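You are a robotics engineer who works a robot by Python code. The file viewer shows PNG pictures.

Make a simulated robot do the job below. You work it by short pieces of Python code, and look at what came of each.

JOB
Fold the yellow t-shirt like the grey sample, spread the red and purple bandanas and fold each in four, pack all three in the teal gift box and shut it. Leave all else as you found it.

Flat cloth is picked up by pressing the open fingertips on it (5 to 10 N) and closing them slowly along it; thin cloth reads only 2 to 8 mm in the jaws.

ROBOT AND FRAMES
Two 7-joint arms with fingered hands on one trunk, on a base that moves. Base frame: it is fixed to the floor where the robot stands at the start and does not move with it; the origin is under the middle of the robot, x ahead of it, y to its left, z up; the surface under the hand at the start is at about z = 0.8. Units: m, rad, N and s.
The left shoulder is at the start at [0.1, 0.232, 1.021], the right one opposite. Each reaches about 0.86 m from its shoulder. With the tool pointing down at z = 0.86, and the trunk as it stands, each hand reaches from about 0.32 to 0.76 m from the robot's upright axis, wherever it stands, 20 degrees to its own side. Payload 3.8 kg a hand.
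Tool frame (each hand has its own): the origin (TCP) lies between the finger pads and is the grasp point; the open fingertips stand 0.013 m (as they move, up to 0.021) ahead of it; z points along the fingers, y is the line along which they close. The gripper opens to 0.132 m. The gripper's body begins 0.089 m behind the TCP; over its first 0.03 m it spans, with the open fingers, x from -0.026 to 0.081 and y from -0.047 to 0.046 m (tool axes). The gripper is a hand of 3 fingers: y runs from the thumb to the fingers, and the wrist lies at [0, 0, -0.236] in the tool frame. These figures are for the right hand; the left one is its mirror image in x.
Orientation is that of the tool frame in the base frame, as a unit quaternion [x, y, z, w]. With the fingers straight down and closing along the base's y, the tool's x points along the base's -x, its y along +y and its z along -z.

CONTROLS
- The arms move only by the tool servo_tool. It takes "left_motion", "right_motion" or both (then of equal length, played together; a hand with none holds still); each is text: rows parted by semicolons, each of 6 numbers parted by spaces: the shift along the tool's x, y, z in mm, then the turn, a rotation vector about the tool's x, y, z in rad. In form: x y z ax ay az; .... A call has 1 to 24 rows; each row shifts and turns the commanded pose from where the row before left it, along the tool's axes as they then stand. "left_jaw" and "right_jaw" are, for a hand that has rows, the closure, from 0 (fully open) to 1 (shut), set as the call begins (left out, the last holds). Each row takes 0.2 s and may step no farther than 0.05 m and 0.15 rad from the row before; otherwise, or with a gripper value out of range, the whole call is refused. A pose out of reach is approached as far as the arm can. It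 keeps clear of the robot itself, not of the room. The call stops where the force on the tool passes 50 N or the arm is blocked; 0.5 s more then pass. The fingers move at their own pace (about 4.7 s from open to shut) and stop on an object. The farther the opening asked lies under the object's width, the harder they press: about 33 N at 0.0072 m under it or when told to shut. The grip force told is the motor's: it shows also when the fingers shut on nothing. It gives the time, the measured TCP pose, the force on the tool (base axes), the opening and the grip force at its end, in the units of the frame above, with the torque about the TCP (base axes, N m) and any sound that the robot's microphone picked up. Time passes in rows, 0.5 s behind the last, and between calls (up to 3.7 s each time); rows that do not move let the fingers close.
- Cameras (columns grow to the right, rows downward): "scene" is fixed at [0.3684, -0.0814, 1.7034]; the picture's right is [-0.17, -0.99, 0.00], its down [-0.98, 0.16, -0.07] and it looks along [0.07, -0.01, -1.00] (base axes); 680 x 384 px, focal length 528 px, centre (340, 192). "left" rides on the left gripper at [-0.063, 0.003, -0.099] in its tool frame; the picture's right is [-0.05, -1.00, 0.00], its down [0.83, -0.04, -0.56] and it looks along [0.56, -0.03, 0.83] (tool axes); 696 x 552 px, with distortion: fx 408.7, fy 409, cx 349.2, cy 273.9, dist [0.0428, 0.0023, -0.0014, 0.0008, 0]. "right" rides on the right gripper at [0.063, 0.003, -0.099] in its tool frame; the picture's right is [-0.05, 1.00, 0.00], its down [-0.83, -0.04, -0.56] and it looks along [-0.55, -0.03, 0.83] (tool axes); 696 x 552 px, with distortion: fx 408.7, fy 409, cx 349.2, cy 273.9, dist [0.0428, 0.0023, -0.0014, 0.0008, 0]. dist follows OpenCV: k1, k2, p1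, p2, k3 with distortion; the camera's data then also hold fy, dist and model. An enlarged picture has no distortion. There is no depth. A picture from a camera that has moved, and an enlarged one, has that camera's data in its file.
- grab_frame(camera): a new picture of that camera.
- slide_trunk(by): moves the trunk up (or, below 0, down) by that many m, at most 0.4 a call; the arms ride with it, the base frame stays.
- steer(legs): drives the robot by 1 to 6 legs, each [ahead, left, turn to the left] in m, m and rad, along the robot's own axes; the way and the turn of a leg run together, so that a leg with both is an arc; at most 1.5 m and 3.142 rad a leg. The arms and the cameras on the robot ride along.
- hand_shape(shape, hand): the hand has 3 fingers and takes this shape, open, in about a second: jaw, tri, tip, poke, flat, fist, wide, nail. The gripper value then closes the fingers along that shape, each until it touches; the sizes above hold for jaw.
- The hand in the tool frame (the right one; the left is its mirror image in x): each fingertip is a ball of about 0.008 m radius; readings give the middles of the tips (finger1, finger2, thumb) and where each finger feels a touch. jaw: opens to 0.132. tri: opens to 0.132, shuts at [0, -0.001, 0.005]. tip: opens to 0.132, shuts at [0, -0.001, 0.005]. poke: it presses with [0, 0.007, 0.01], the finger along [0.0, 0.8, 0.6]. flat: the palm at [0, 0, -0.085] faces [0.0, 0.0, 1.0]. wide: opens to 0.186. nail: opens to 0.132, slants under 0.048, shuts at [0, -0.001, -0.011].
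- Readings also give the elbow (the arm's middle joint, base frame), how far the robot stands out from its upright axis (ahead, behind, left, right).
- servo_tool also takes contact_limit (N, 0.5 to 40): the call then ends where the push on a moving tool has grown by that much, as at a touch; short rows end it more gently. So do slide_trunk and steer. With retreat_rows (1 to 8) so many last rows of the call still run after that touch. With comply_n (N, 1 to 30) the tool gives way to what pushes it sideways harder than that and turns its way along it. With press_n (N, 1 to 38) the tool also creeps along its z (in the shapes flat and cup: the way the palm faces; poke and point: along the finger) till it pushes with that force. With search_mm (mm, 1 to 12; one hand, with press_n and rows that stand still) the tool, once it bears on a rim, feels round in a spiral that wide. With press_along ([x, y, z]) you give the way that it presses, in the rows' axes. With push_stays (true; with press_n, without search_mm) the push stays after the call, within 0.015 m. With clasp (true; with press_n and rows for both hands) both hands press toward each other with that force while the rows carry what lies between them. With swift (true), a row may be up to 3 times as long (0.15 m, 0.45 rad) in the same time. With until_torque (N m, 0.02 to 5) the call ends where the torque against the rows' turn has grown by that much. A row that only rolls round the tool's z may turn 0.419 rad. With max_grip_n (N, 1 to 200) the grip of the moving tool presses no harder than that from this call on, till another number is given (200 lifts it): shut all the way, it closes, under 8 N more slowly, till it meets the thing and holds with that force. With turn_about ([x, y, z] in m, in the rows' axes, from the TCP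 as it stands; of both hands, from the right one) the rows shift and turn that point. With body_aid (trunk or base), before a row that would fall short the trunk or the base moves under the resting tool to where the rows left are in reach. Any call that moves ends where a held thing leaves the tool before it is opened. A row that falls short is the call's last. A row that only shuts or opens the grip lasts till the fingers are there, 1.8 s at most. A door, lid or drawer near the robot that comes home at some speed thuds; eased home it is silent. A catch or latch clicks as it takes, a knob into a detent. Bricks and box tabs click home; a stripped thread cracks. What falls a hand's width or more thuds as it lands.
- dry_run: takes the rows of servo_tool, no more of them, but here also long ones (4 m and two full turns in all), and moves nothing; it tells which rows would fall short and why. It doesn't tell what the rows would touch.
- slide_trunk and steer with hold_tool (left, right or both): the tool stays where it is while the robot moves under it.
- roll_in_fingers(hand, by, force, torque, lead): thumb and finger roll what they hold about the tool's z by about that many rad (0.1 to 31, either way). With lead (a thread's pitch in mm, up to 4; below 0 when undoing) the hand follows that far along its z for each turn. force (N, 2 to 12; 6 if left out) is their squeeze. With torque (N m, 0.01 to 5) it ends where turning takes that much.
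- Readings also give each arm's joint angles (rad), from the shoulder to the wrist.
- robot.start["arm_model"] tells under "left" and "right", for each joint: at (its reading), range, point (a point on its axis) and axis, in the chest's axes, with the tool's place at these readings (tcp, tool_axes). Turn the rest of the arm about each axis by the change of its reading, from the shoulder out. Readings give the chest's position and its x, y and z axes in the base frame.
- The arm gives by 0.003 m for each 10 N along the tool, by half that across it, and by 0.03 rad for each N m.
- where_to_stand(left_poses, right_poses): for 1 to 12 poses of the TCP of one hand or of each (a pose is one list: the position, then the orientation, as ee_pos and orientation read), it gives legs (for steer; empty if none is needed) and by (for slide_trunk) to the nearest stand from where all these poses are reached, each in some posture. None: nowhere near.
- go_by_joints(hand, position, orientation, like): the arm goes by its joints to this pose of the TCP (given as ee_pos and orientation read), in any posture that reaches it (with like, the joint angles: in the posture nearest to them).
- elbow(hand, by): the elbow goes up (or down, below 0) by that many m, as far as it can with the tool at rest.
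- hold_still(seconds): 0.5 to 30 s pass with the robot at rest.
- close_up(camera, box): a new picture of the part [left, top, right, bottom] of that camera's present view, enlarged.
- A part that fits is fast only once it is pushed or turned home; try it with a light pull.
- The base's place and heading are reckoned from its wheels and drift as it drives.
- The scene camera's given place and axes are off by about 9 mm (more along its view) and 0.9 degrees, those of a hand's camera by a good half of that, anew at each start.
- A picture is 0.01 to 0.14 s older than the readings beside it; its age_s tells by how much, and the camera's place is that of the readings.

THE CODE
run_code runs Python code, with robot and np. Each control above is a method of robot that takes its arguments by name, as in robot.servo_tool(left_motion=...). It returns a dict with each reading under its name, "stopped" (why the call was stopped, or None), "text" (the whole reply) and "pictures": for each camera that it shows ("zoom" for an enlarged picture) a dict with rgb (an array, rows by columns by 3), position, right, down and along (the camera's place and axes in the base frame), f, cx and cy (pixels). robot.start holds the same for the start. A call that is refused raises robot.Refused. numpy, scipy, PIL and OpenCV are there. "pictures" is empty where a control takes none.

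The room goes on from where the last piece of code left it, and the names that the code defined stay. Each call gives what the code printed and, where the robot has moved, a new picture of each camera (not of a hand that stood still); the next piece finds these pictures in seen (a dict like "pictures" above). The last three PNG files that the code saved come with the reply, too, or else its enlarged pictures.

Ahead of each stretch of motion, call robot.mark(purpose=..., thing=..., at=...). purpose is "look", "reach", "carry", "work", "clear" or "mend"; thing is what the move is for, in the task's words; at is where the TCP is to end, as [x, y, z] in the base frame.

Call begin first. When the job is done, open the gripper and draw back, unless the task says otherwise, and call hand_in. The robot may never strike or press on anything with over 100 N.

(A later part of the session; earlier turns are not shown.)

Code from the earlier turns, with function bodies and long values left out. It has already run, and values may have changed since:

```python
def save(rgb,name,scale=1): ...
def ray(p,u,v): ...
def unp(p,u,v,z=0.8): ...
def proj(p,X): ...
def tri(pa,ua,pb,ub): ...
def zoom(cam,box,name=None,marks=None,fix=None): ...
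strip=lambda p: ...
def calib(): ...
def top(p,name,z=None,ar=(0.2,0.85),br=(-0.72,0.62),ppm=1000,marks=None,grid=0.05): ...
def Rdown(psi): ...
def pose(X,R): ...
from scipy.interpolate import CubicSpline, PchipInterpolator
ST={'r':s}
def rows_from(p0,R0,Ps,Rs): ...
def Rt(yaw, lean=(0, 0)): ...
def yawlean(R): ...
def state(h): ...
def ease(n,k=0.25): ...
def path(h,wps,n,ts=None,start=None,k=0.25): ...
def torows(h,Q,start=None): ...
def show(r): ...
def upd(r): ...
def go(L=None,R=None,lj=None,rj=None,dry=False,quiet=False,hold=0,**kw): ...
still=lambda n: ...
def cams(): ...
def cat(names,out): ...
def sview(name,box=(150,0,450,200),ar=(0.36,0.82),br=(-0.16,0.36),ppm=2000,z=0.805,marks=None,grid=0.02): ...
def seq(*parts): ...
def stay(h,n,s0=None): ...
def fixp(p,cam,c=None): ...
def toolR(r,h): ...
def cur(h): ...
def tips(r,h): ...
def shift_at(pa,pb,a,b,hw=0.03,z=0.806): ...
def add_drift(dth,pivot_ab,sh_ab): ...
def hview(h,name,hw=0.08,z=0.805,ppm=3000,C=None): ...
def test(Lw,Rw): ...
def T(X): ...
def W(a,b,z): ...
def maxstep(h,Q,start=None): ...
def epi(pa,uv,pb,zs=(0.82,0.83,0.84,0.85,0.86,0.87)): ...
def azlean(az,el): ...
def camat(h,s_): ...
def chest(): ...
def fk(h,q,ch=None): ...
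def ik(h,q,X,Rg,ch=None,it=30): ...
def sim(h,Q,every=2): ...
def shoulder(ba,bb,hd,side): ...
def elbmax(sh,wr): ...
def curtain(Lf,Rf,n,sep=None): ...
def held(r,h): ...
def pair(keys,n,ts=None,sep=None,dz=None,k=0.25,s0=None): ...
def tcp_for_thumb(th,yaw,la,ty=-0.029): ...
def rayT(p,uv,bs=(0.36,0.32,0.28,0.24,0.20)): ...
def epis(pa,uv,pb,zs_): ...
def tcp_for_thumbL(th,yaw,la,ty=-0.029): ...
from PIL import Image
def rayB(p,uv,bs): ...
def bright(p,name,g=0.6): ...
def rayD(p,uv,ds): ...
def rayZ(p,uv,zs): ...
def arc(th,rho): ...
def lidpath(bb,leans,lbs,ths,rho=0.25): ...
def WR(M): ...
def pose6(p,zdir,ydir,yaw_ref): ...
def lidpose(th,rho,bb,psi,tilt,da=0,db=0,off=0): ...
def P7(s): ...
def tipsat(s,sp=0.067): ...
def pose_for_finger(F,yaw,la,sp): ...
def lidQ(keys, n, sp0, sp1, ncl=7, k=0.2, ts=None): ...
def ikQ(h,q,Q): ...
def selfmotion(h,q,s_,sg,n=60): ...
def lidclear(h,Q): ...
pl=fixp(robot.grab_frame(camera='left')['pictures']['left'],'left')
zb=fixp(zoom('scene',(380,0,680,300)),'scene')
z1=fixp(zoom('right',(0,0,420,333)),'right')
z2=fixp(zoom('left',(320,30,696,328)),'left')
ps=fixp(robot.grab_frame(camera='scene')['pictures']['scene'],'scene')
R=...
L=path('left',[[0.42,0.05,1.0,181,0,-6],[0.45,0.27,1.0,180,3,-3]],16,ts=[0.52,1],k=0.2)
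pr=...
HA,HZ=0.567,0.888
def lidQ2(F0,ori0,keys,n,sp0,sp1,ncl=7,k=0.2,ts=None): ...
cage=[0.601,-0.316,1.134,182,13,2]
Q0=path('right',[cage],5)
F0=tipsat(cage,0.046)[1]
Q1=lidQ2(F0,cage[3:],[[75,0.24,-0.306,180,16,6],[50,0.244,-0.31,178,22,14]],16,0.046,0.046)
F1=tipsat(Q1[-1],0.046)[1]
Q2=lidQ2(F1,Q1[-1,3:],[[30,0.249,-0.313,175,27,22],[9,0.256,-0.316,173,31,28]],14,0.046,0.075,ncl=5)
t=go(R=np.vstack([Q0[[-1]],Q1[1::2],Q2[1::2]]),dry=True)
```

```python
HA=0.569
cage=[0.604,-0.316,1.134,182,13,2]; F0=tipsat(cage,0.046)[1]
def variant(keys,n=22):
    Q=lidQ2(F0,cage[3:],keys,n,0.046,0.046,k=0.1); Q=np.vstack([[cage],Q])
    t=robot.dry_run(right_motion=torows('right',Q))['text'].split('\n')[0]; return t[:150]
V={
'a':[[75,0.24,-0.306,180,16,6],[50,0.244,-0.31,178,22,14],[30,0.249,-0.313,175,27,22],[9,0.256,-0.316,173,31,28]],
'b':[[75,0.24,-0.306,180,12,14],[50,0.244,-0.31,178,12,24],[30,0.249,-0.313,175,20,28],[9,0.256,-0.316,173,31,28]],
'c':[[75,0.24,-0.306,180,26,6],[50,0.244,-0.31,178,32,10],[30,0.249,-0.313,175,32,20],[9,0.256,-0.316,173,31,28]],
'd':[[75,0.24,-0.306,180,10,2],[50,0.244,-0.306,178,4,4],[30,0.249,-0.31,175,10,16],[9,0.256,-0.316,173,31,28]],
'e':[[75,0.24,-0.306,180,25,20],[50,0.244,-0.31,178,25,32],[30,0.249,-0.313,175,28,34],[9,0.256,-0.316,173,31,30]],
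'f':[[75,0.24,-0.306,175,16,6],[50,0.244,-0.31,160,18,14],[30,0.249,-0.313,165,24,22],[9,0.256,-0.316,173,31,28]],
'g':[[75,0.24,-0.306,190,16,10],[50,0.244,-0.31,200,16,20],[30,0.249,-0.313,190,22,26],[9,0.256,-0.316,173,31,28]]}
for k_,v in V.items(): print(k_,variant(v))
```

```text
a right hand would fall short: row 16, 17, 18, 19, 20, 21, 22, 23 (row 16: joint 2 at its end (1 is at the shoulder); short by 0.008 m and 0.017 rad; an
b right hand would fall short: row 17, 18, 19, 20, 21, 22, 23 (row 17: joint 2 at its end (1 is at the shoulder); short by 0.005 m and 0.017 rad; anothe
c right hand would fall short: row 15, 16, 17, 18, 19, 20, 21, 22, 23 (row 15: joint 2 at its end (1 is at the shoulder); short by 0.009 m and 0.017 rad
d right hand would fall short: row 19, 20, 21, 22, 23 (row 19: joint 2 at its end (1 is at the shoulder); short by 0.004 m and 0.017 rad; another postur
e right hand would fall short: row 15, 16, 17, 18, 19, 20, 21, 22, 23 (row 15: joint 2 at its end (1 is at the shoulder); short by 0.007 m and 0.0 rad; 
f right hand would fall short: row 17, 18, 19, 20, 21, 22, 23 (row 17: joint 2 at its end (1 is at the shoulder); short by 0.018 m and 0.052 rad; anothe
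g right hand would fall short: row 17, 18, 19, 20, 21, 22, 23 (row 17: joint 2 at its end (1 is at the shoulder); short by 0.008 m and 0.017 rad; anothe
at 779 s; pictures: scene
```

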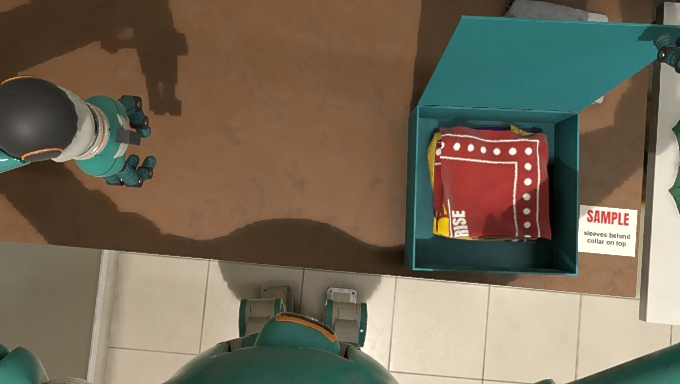

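```python
q=np.array(ST['r']['right_joint angles'])
Q=np.vstack([[cage],lidQ2(F0,cage[3:],[[75,0.24,-0.306,180,18,6],[50,0.244,-0.31,178,24,12],[30,0.249,-0.313,175,27,22],[9,0.256,-0.316,173,31,28]],22,0.046,0.046,k=0.1)])
qs=[]
for i,s_ in enumerate(Q[:15]):
    q,e=ik('right',q,W(*s_[:3]),Rt(s_[3],s_[4:6])); qs.append(q); print(i,s_.round(2),q.round(2),T(fk('right',q)[2][3]).round(2))
for i in (6,7,8,9,10):
    o=selfmotion('right',qs[i],Q[i],-1,n=70); print(i)
    for qq in o[3::7]+o[-1:]: print('   ',qq.round(2),T(fk('right',qq)[2][3]).round(3))
```

```text
0 [  0.6   -0.32   1.13 182.    13.     2.  ] [ 2.3   1.59 -1.42  1.49 -1.31  1.73  0.46] [ 0.3  -0.44  1.25]
1 [  0.6   -0.32   1.13 181.82  13.41   2.3 ] [ 2.3   1.61 -1.41  1.52 -1.3   1.73  0.48] [ 0.29 -0.44  1.24]
2 [  0.58  -0.32   1.14 181.4   14.44   3.08] [ 2.3   1.67 -1.4   1.6  -1.28  1.72  0.51] [ 0.28 -0.45  1.24]
3 [  0.57  -0.32   1.14 180.93  15.59   3.97] [ 2.31  1.73 -1.39  1.68 -1.27  1.7   0.54] [ 0.26 -0.46  1.24]
4 [  0.55  -0.32   1.13 180.49  16.71   4.89] [ 2.31  1.79 -1.38  1.76 -1.25  1.68  0.57] [ 0.24 -0.47  1.23]
5 [  0.53  -0.32   1.13 180.08  17.79   5.81] [ 2.31  1.86 -1.37  1.84 -1.23  1.66  0.59] [ 0.22 -0.48  1.23]
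6 [  0.51  -0.32   1.13 179.71  18.86   6.73] [ 2.32  1.93 -1.37  1.91 -1.21  1.63  0.61] [ 0.2  -0.48  1.22]
7 [  0.5   -0.32   1.12 179.4   19.93   7.6 ] [ 2.32  1.99 -1.37  1.98 -1.19  1.61  0.62] [ 0.18 -0.49  1.21]
8 [  0.48  -0.32   1.12 179.11  20.99   8.48] [ 2.32  2.06 -1.37  2.05 -1.18  1.58  0.62] [ 0.16 -0.49  1.21]
9 [  0.47  -0.32   1.11 178.81  22.     9.41] [ 2.32  2.14 -1.37  2.11 -1.17  1.55  0.62] [ 0.14 -0.5   1.2 ]
10 [  0.45  -0.32   1.1  178.49  22.95  10.45] [ 2.33  2.21 -1.39  2.18 -1.15  1.52  0.61] [ 0.12 -0.5   1.19]
11 [  0.44  -0.32   1.09 178.11  23.79  11.64] [ 2.33  2.28 -1.4   2.23 -1.14  1.48  0.6 ] [ 0.1  -0.5   1.18]
12 [  0.42  -0.33   1.08 177.63  24.52  13.18] [ 2.33  2.36 -1.43  2.28 -1.13  1.45  0.57] [ 0.08 -0.49  1.17]
13 [  0.41  -0.33   1.07 177.01  25.14  15.28] [ 2.34  2.44 -1.46  2.32 -1.11  1.41  0.54] [ 0.05 -0.49  1.16]
14 [  0.4   -0.33   1.05 176.32  25.71  17.63] [ 2.34  2.52 -1.51  2.35 -1.09  1.38  0.49] [ 0.03 -0.48  1.14]
6
    [ 2.04  1.93 -1.08  1.9  -1.19  1.63  0.61] [ 0.204 -0.483  1.221]
    [ 1.55  1.92 -0.59  1.88 -1.18  1.64  0.61] [ 0.205 -0.482  1.219]
    [ 1.08  1.87 -0.08  1.85 -1.2   1.69  0.62] [ 0.213 -0.484  1.207]
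    [ 1.11  1.61  0.12  1.85 -1.37  1.96  0.71] [ 0.263 -0.482  1.147]
7
    [ 2.03  2.   -1.09  1.97 -1.16  1.59  0.61] [ 0.18  -0.487  1.219]
    [ 1.52  2.04 -0.62  1.95 -1.1   1.53  0.58] [ 0.171 -0.482  1.234]
    [ 1.04  2.24 -0.32  1.92 -0.93  1.33  0.45] [ 0.142 -0.455  1.285]
    [ 0.8   2.53 -0.35  1.91 -0.62  1.1   0.2 ] [ 0.121 -0.394  1.35 ]
8
    [ 2.03  2.08 -1.1   2.04 -1.14  1.53  0.6 ] [ 0.156 -0.49   1.217]
    [ 1.51  2.16 -0.68  2.02 -1.03  1.42  0.54] [ 0.138 -0.478  1.247]
    [ 1.06  2.4  -0.46  1.99 -0.79  1.18  0.35] [ 0.108 -0.433  1.312]
    [ 0.93  2.54 -0.46  1.99 -0.64  1.07  0.21] [ 0.101 -0.401  1.343]
9
    [ 2.03  2.16 -1.12  2.11 -1.11  1.48  0.59] [ 0.131 -0.49   1.215]
    [ 1.51  2.27 -0.74  2.09 -0.97  1.32  0.49] [ 0.107 -0.47   1.258]
    [ 1.08  2.52 -0.56  2.06 -0.7   1.07  0.25] [ 0.083 -0.414  1.328]
    [ 1.03  2.56 -0.56  2.06 -0.64  1.04  0.2 ] [ 0.081 -0.403  1.337]
10
    [ 2.03  2.24 -1.15  2.17 -1.09  1.43  0.57] [ 0.106 -0.489  1.212]
    [ 1.51  2.36 -0.8   2.15 -0.92  1.23  0.44] [ 0.079 -0.461  1.265]
    [ 1.2   2.53 -0.68  2.13 -0.72  1.05  0.26] [ 0.064 -0.42   1.317]
at 779 s; pictures: none, as the robot has not moved
```

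```python
Q0=path('right',[cage],5,k=0.25)
Q1=lidQ2(F0,cage[3:],[[72.5,0.24,-0.306,180,19,7]],8,0.046,0.046)
print(Q1[-1].round(3))
t=go(R=np.vstack([Q0,Q1]),dry=True)
if t.startswith('every row'):
    robot.mark(purpose='work',thing='teal gift box lid',at=list(W(0.34,-0.335,0.89)))
    r=go(R=np.vstack([Q0,Q1]))
    print(T(tips(r,'right')).round(3))
```

```text
[  0.517  -0.319   1.128 180.     19.      7.   ]
every row is in reach
right fingertips at the last pose, as now bent (base frame): [[0.391, -0.45, 1.114], [0.398, -0.427, 1.117], [0.436, -0.451, 1.131]]
t 782.2 stopped: None
  left [  0.4481   0.2707   0.9995 180.37     2.9895  -3.2676] F [0.0, 0.0, 0.5] gap 0.023 grip 0.0 j [1.798, 1.395, -0.949, 2.175, -1.278, 1.67, 1.201] elb [0.3052 0.5446 1.1751]
  right [  0.5173  -0.3196   1.1277 180.2253  19.0886   7.0607] F [0.9, -0.5, -0.3] gap 0.0298 grip 0.1 j [2.265, 1.922, -1.323, 1.895, -1.208, 1.625, 0.592] elb [ 0.203  -0.4829  1.222 ]
  > right joints allow a turn about the tool's z of: [2.269, -3.491]
[[ 0.497 -0.33   1.115]
 [ 0.497 -0.306  1.117]
 [ 0.54  -0.32   1.132]]
at 782 s; pictures: scene, right
```

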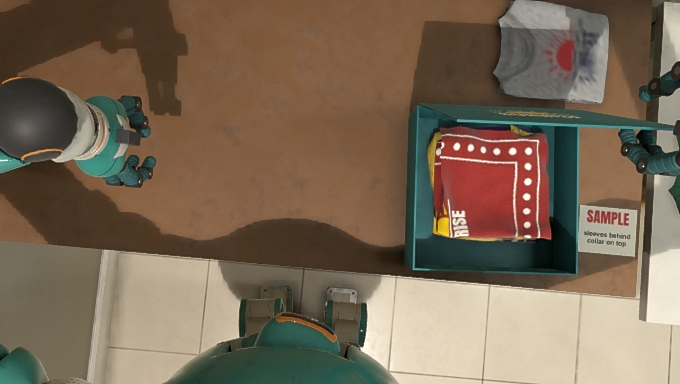

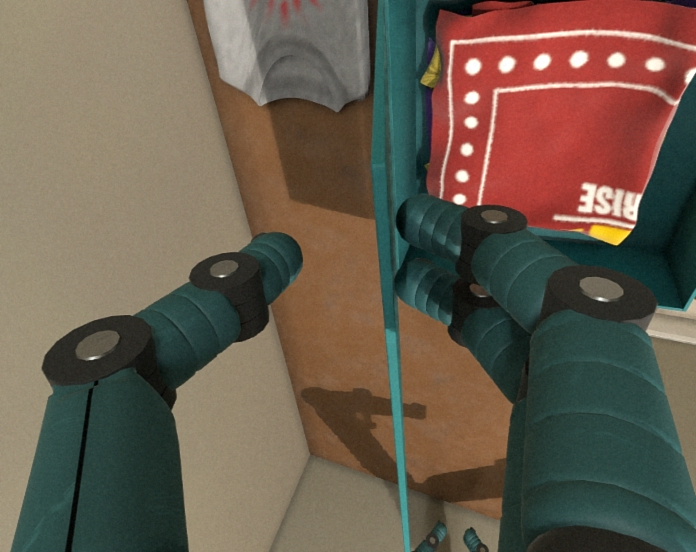

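```python
qa=np.array(r['right_joint angles']); s=state('right')
qb=qa.copy(); qb[0]=-0.2; qb[2]=qa[0]+qa[2]+0.2
p0,R0,_,_=fk('right',qa); U,_,Vt=np.linalg.svd(R0); R0=U@Vt
qb,e=ik('right',qb,p0,R0); print(qa,qb.round(3),e)
for u in np.linspace(0,1,7):
    p,Rr,P,Ax=fk('right',qa+(qb-qa)*u); print('  ',(T(p)-T(p0)).round(4),T(P[3]).round(3))
```

```text
[ 2.265  1.922 -1.323  1.895 -1.208  1.625  0.592] [-0.201  1.945  1.138  1.765 -1.192  1.621  0.576] 7.602783855996098e-06
   [0. 0. 0.] [ 0.205 -0.482  1.221]
   [ 0.0031 -0.008  -0.0006] [ 0.204 -0.483  1.22 ]
   [ 0.0042 -0.0128 -0.0012] [ 0.203 -0.483  1.219]
   [ 0.0037 -0.0139 -0.0015] [ 0.201 -0.482  1.22 ]
   [ 0.0024 -0.0114 -0.0015] [ 0.201 -0.481  1.221]
   [ 0.0009 -0.0062 -0.001 ] [ 0.201 -0.48   1.221]
   [-0.  0. -0.] [ 0.203 -0.479  1.222]
at 782 s; pictures: none, as the robot has not moved
```

```python
try:
    r=robot.go_by_joints(hand='right',position=list(r['right_ee_pos']),orientation=list(r['right_orientation']),like=[float(x) for x in qb]); upd(r); show(r)
    Q2=lidQ([[50,0.244,-0.31,178,24,14],[30,0.249,-0.313,175,28,22],[9,0.256,-0.316,173,31,28]],20,0.046,0.075,ncl=5)
    t=go(R=Q2,dry=True)
except robot.Refused as ex: print('refused',ex)
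```

```text
t 787.5 stopped: None
  left [  0.4482   0.2709   0.9994 180.37     3.0587  -3.1762] F [0.1, 0.0, 0.5] gap 0.023 grip 0.1 j [1.826, 1.403, -0.983, 2.176, -1.272, 1.655, 1.196] elb [0.3035 0.5442 1.179 ]
  right [  0.5174  -0.3193   1.1279 180.2961  19.2576   7.0992] F [0.8, -0.3, 0.0] gap 0.0298 grip 0.0 j [2.873, 1.923, -1.939, 1.895, -1.241, 1.621, 0.59] elb [ 0.201  -0.4824  1.223 ]
every row is in reach
right fingertips at the last pose, as now bent (base frame): [[0.226, -0.415, 0.923], [0.231, -0.395, 0.935], [0.263, -0.427, 0.95]]
at 788 s; pictures: scene
```

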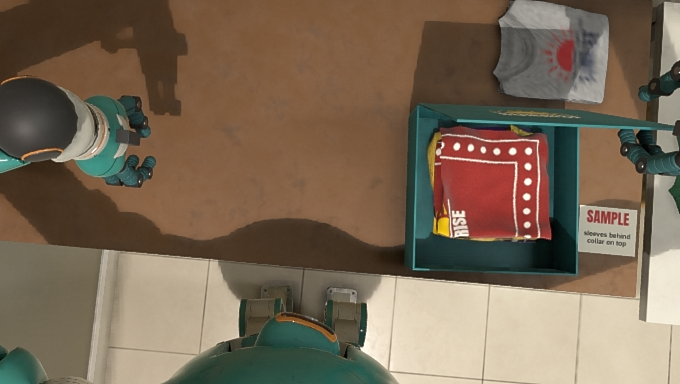

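```python
sp=0.075
fin=[pose_for_finger(F,173,(31,28),sp) for F in [(0.3115,-0.316,0.912),(0.310,-0.316,0.89),(0.310,-0.316,0.873),(0.285,-0.318,0.873),(0.28,-0.33,0.93)]]
t=go(R=np.vstack([Q2[1::2],fin]),dry=True)
print(tipsat(Q2[-1],sp).round(3),tipsat(fin[2],sp).round(3)); sim('right',np.vstack([Q2,fin]),4)
```

```text
every row is in reach
right fingertips at the last pose, as now bent (base frame): [[0.187, -0.419, 0.925], [0.192, -0.399, 0.937], [0.225, -0.43, 0.952]]
[[ 0.317 -0.337  0.916]
 [ 0.316 -0.316  0.928]
 [ 0.381 -0.344  0.955]] [[ 0.31  -0.337  0.861]
 [ 0.31  -0.316  0.873]
 [ 0.375 -0.344  0.9  ]]
0 [ 0.517 -0.319  1.128] elb [ 0.203 -0.482  1.222] wr [ 0.439 -0.349  1.349] q [ 2.87  1.93 -1.94  1.9  -1.24  1.62  0.59] err 0.0
4 [ 0.479 -0.323  1.112] elb [ 0.168 -0.498  1.177] wr [ 0.39  -0.367  1.327] q [ 2.91  2.11 -1.9   2.05 -1.25  1.64  0.63] err 0.0
8 [ 0.426 -0.328  1.076] elb [ 0.114 -0.5    1.102] wr [ 0.327 -0.391  1.281] q [ 2.92  2.4  -1.85  2.25 -1.25  1.66  0.63] err 0.0
12 [ 0.384 -0.332  1.026] elb [ 0.01  -0.469  1.184] wr [ 0.299 -0.408  1.226] q [ 2.05  2.56 -1.47  2.35 -0.99  1.14  0.34] err 0.0201
16 [ 0.354 -0.336  0.968] elb [ 0.028 -0.441  1.271] wr [ 0.293 -0.433  1.133] q [ 1.45  2.56 -1.52  2.36 -0.68  0.62 -0.16] err 0.0537
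20 [ 0.342 -0.337  0.926] elb [ 0.056 -0.426  1.306] wr [ 0.241 -0.455  1.073] q [ 1.13  2.56 -1.68  2.37  0.15  0.5  -1.2 ] err 0.0302
24 [ 0.31  -0.351  0.944] elb [ 0.162 -0.395  1.347] wr [ 0.198 -0.472  1.06 ] q [ 0.42  2.56 -1.48  2.35  0.96  0.86 -2.07] err 0.0563
at 788 s; pictures: scene
```

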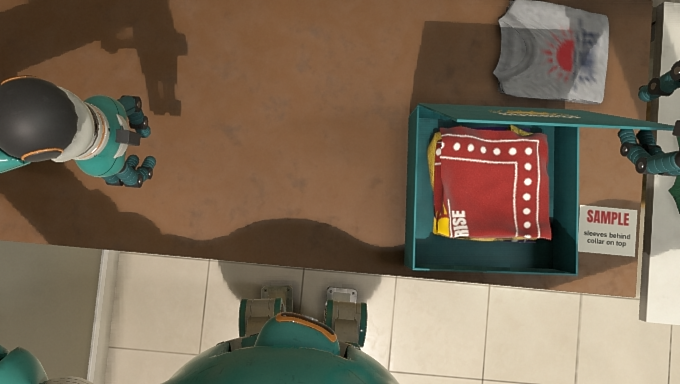

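```python
robot.mark(purpose='work',thing='teal gift box lid',at=list(W(*fin[2][:3])))
r=go(R=Q2,rj=0.56)
print(T(tips(r,'right')).round(3))
z1=fixp(zoom('right',(340,40,640,278)),'right'); bright(z1,'z1.png',0.7)
```

```text
t 795.0 stopped: None
  left [  0.4485   0.2708   0.9993 180.37     2.9895  -3.2676] F [0.2, 0.4, 0.5] gap 0.023 grip 0.1 j [1.827, 1.403, -0.984, 2.175, -1.271, 1.655, 1.196] elb [0.3035 0.5442 1.179 ]
  right [  0.3458  -0.3377   0.9426 172.8287  30.8751  27.7968] F [1.1, -0.6, -0.5] gap 0.0582 grip 0.1 j [-0.213, 0.768, 1.201, 2.41, -1.34, 1.655, 0.407] elb [-0.0023 -0.4399  0.928 ]
  > right_touch: [-, [-0.015, 0.037, -0.0067], -]
  > right joints allow a turn about the tool's z of: [2.967, -3.491]
[[ 0.317 -0.337  0.917]
 [ 0.316 -0.316  0.929]
 [ 0.381 -0.344  0.957]]
at 795 s; pictures: scene, right, z1.png
```

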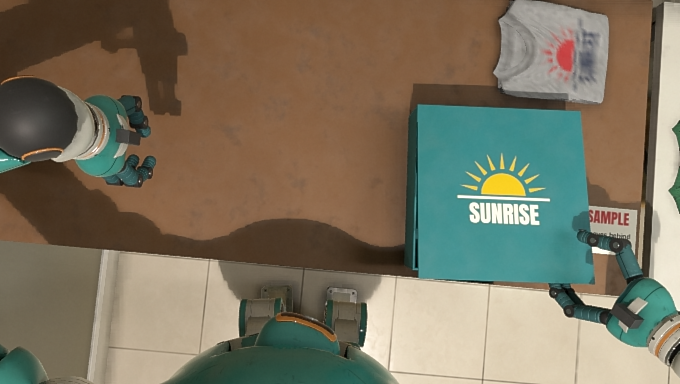

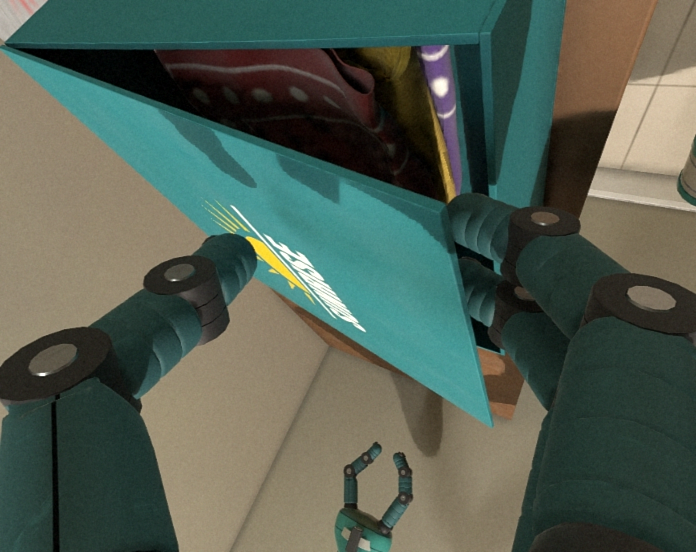

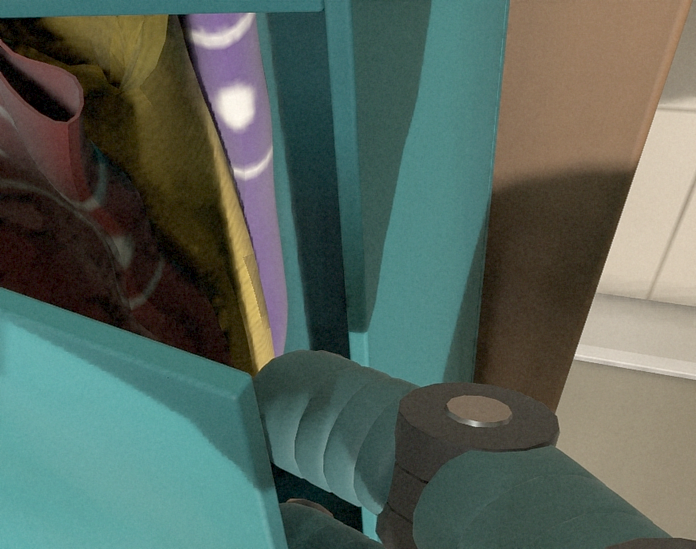

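```python
for uv in [(352,5),(367,335),(374,510)]: rayZ(z1,uv,[0.887,0.89])
pr=fixp(robot.grab_frame(camera='right')['pictures']['right'],'right')
rayZ(pr,(446,205),[0.935,0.94,0.945]); rayZ(pr,(493,428),[0.935,0.94,0.945])
```

```text
(352, 5) [[0.321, -0.363, 0.887], [0.32, -0.365, 0.89]]
(367, 335) [[0.318, -0.307, 0.887], [0.318, -0.31, 0.89]]
(374, 510) [[0.316, -0.251, 0.887], [0.315, -0.256, 0.89]]
(446, 205) [[0.317, -0.359, 0.935], [0.315, -0.367, 0.94], [0.312, -0.374, 0.945]]
(493, 428) [[0.302, -0.06, 0.935], [0.301, -0.097, 0.94], [0.301, -0.133, 0.945]]
at 795 s; pictures: none, as the robot has not moved
```

```python
fin=[pose_for_finger(F,173,(31,28),sp) for F in [(0.3110,-0.316,0.910),(0.3092,-0.316,0.892),(0.3088,-0.316,0.8745)]]
Q=path('right',fin,11,ts=[0.3,0.62,1],k=0.3)
out=[pose_for_finger(F,173,(31,28),sp) for F in [(0.287,-0.318,0.876),(0.278,-0.335,0.915)]]+[[0.315,-0.39,1.0,176,18,26]]
Qo=path('right',out,13,start=Q[-1],ts=[0.3,0.58,1],k=0.2)
t=go(R=np.vstack([Q,Qo]),dry=True)
if t.startswith('every row'):
    r=go(R=Q); print(T(tips(r,'right')).round(3)); print([l for l in r['text'].split('\n') if 'sound' in l or 'heard' in l])
    z1=fixp(zoom('right',(0,60,600,330)),'right'); bright(z1,'z1.png',0.7)
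```

```text
every row is in reach
right fingertips at the last pose, as now bent (base frame): [[0.166, -0.454, 0.98], [0.172, -0.434, 0.991], [0.235, -0.473, 1.007]]
t 797.4 stopped: None
  left [  0.4484   0.2708   0.9992 180.37     2.9895  -3.2676] F [0.1, 0.4, 0.5] gap 0.023 grip 0.0 j [1.827, 1.403, -0.984, 2.175, -1.271, 1.655, 1.196] elb [0.3035 0.5442 1.179 ]
  right [  0.3397  -0.3371   0.8889 173.2371  30.9555  28.1088] F [0.6, -0.3, 0.0] gap 0.0582 grip 0.1 j [-0.236, 0.616, 1.08, 2.412, -1.471, 1.625, 0.248] elb [-0.0262 -0.405   0.9   ]
  > right joints allow a turn about the tool's z of: [2.793, -3.142]
[[ 0.311 -0.336  0.863]
 [ 0.31  -0.316  0.875]
 [ 0.375 -0.344  0.903]]
[]
at 797 s; pictures: scene, right, z1.png
```

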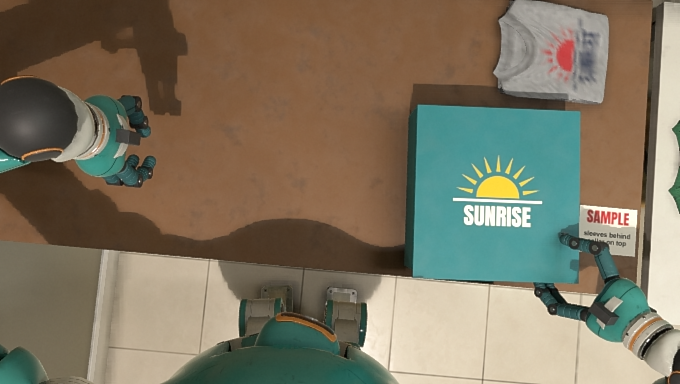

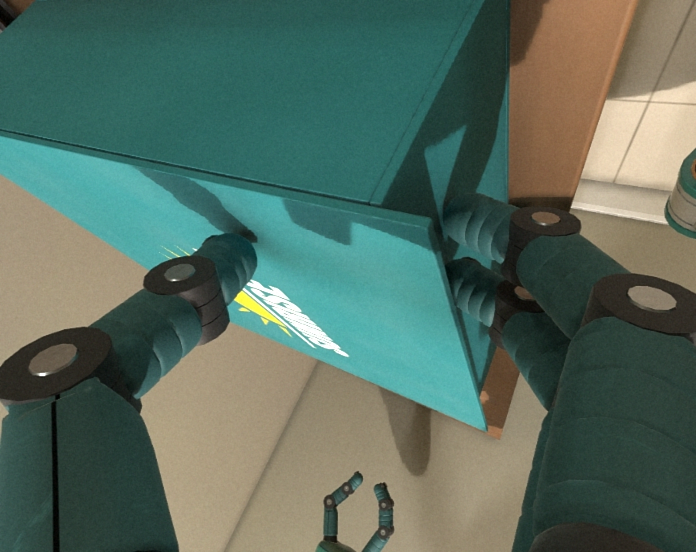

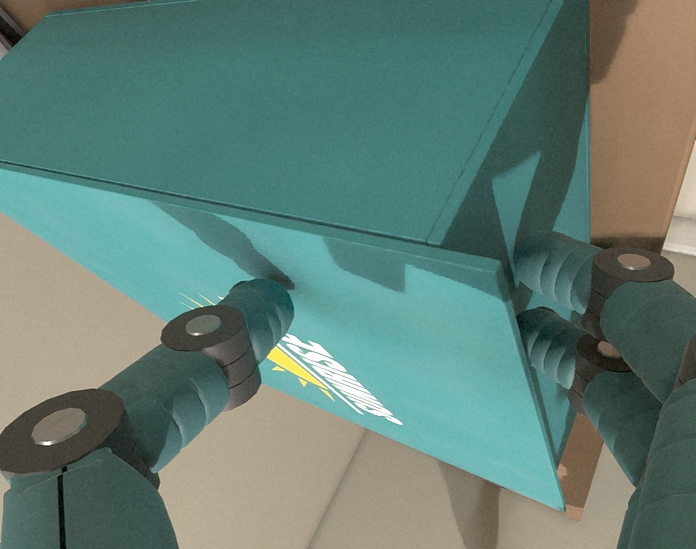

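```python
robot.mark(purpose='clear',thing='teal gift box lid',at=list(W(*Qo[-1,:3])))
r=go(still(len(Qo)),Qo,lj=0.3,rj=0.3)
z3=fixp(zoom('scene',(380,0,680,310)),'scene'); bright(z3,'z3.png',1)
z1=fixp(zoom('left',(120,400,560,552)),'left'); bright(z1,'z1.png',0.6)
s0=robot.start['pictures']['scene']['rgb']; s1=robot.grab_frame(camera='scene')['pictures']['scene']['rgb']
Image.fromarray(np.vstack([s0,s1])).save('cmp.png')
```

```text
t 800.5 stopped: None
  left [  0.4484   0.2709   0.9999 180.37     3.0808  -3.3367] F [0.1, 0.1, 0.2] gap 0.0909 grip 0.1 j [1.834, 1.405, -0.979, 2.175, -1.265, 1.66, 1.197] elb [0.3046 0.5444 1.1781]
  right [  0.3151  -0.3906   1.0003 176.1991  17.8864  26.1618] F [1.0, -0.5, -0.4] gap 0.088 grip 0.2 j [-0.517, 1.065, 1.424, 2.157, -1.059, 1.723, 0.305] elb [-0.0133 -0.4863  1.046 ]
  > left joints allow a turn about the tool's z of: [4.189, -1.745]
  > right joints allow a turn about the tool's z of: [2.967, -3.316]
at 800 s; pictures: scene, right, left, z3.png, z1.png, cmp.png
```

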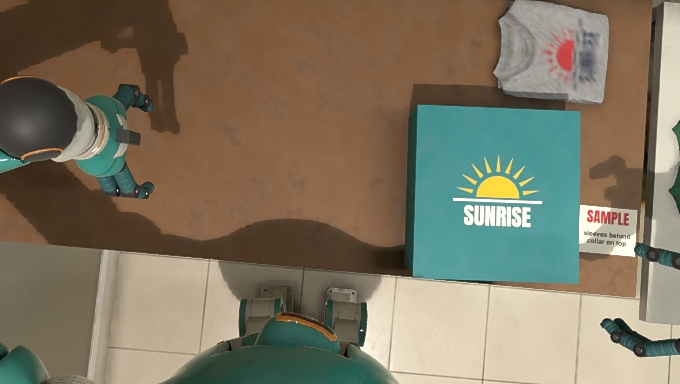

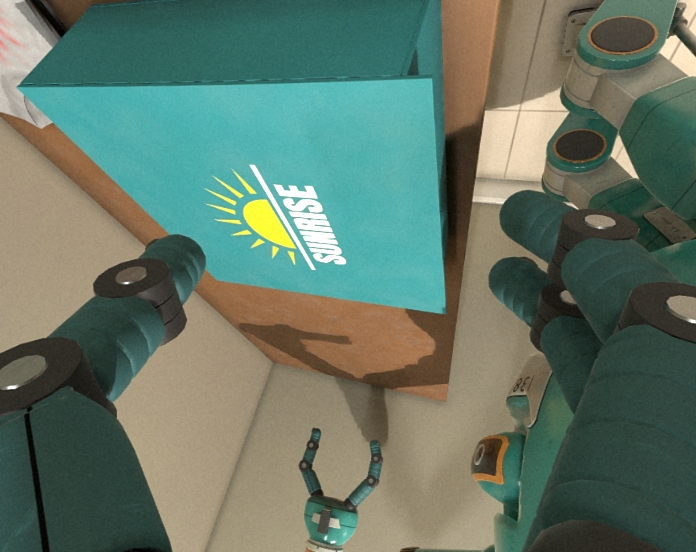

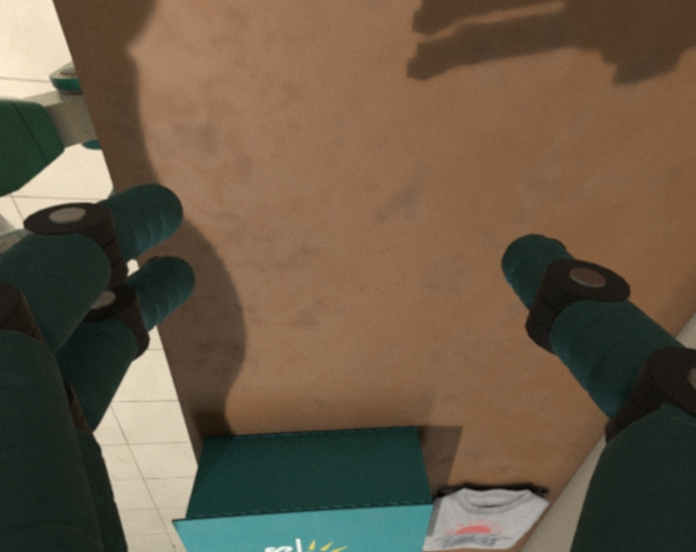

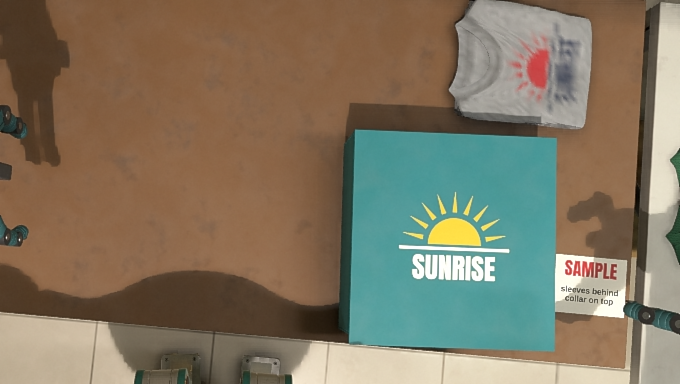

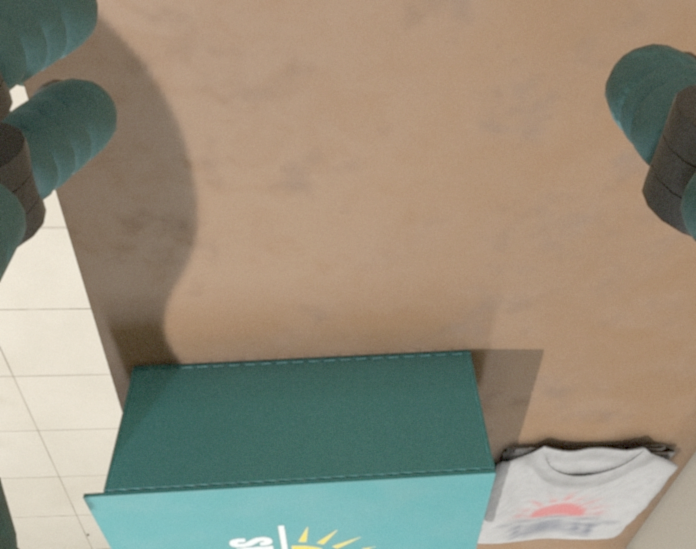

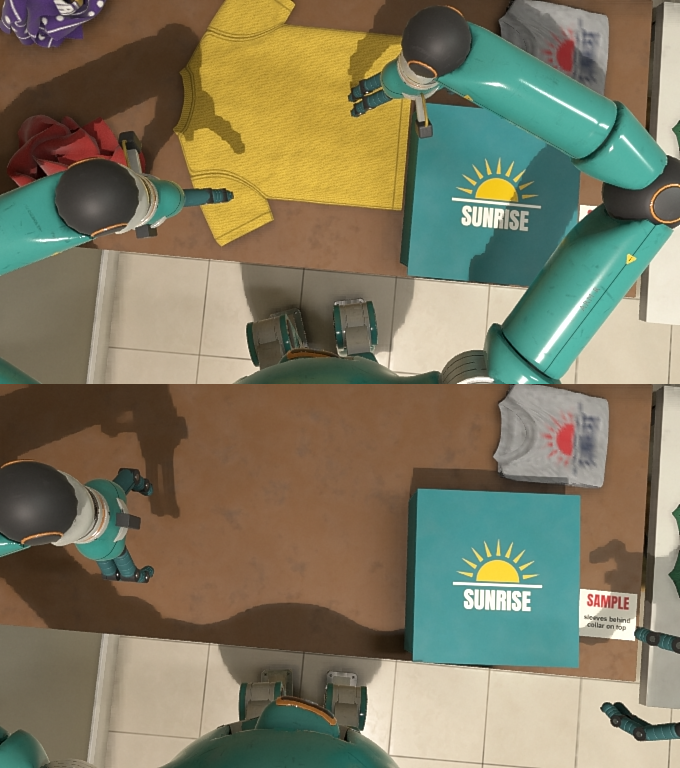

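Request:
hand_in()

```text
Handed in.
```

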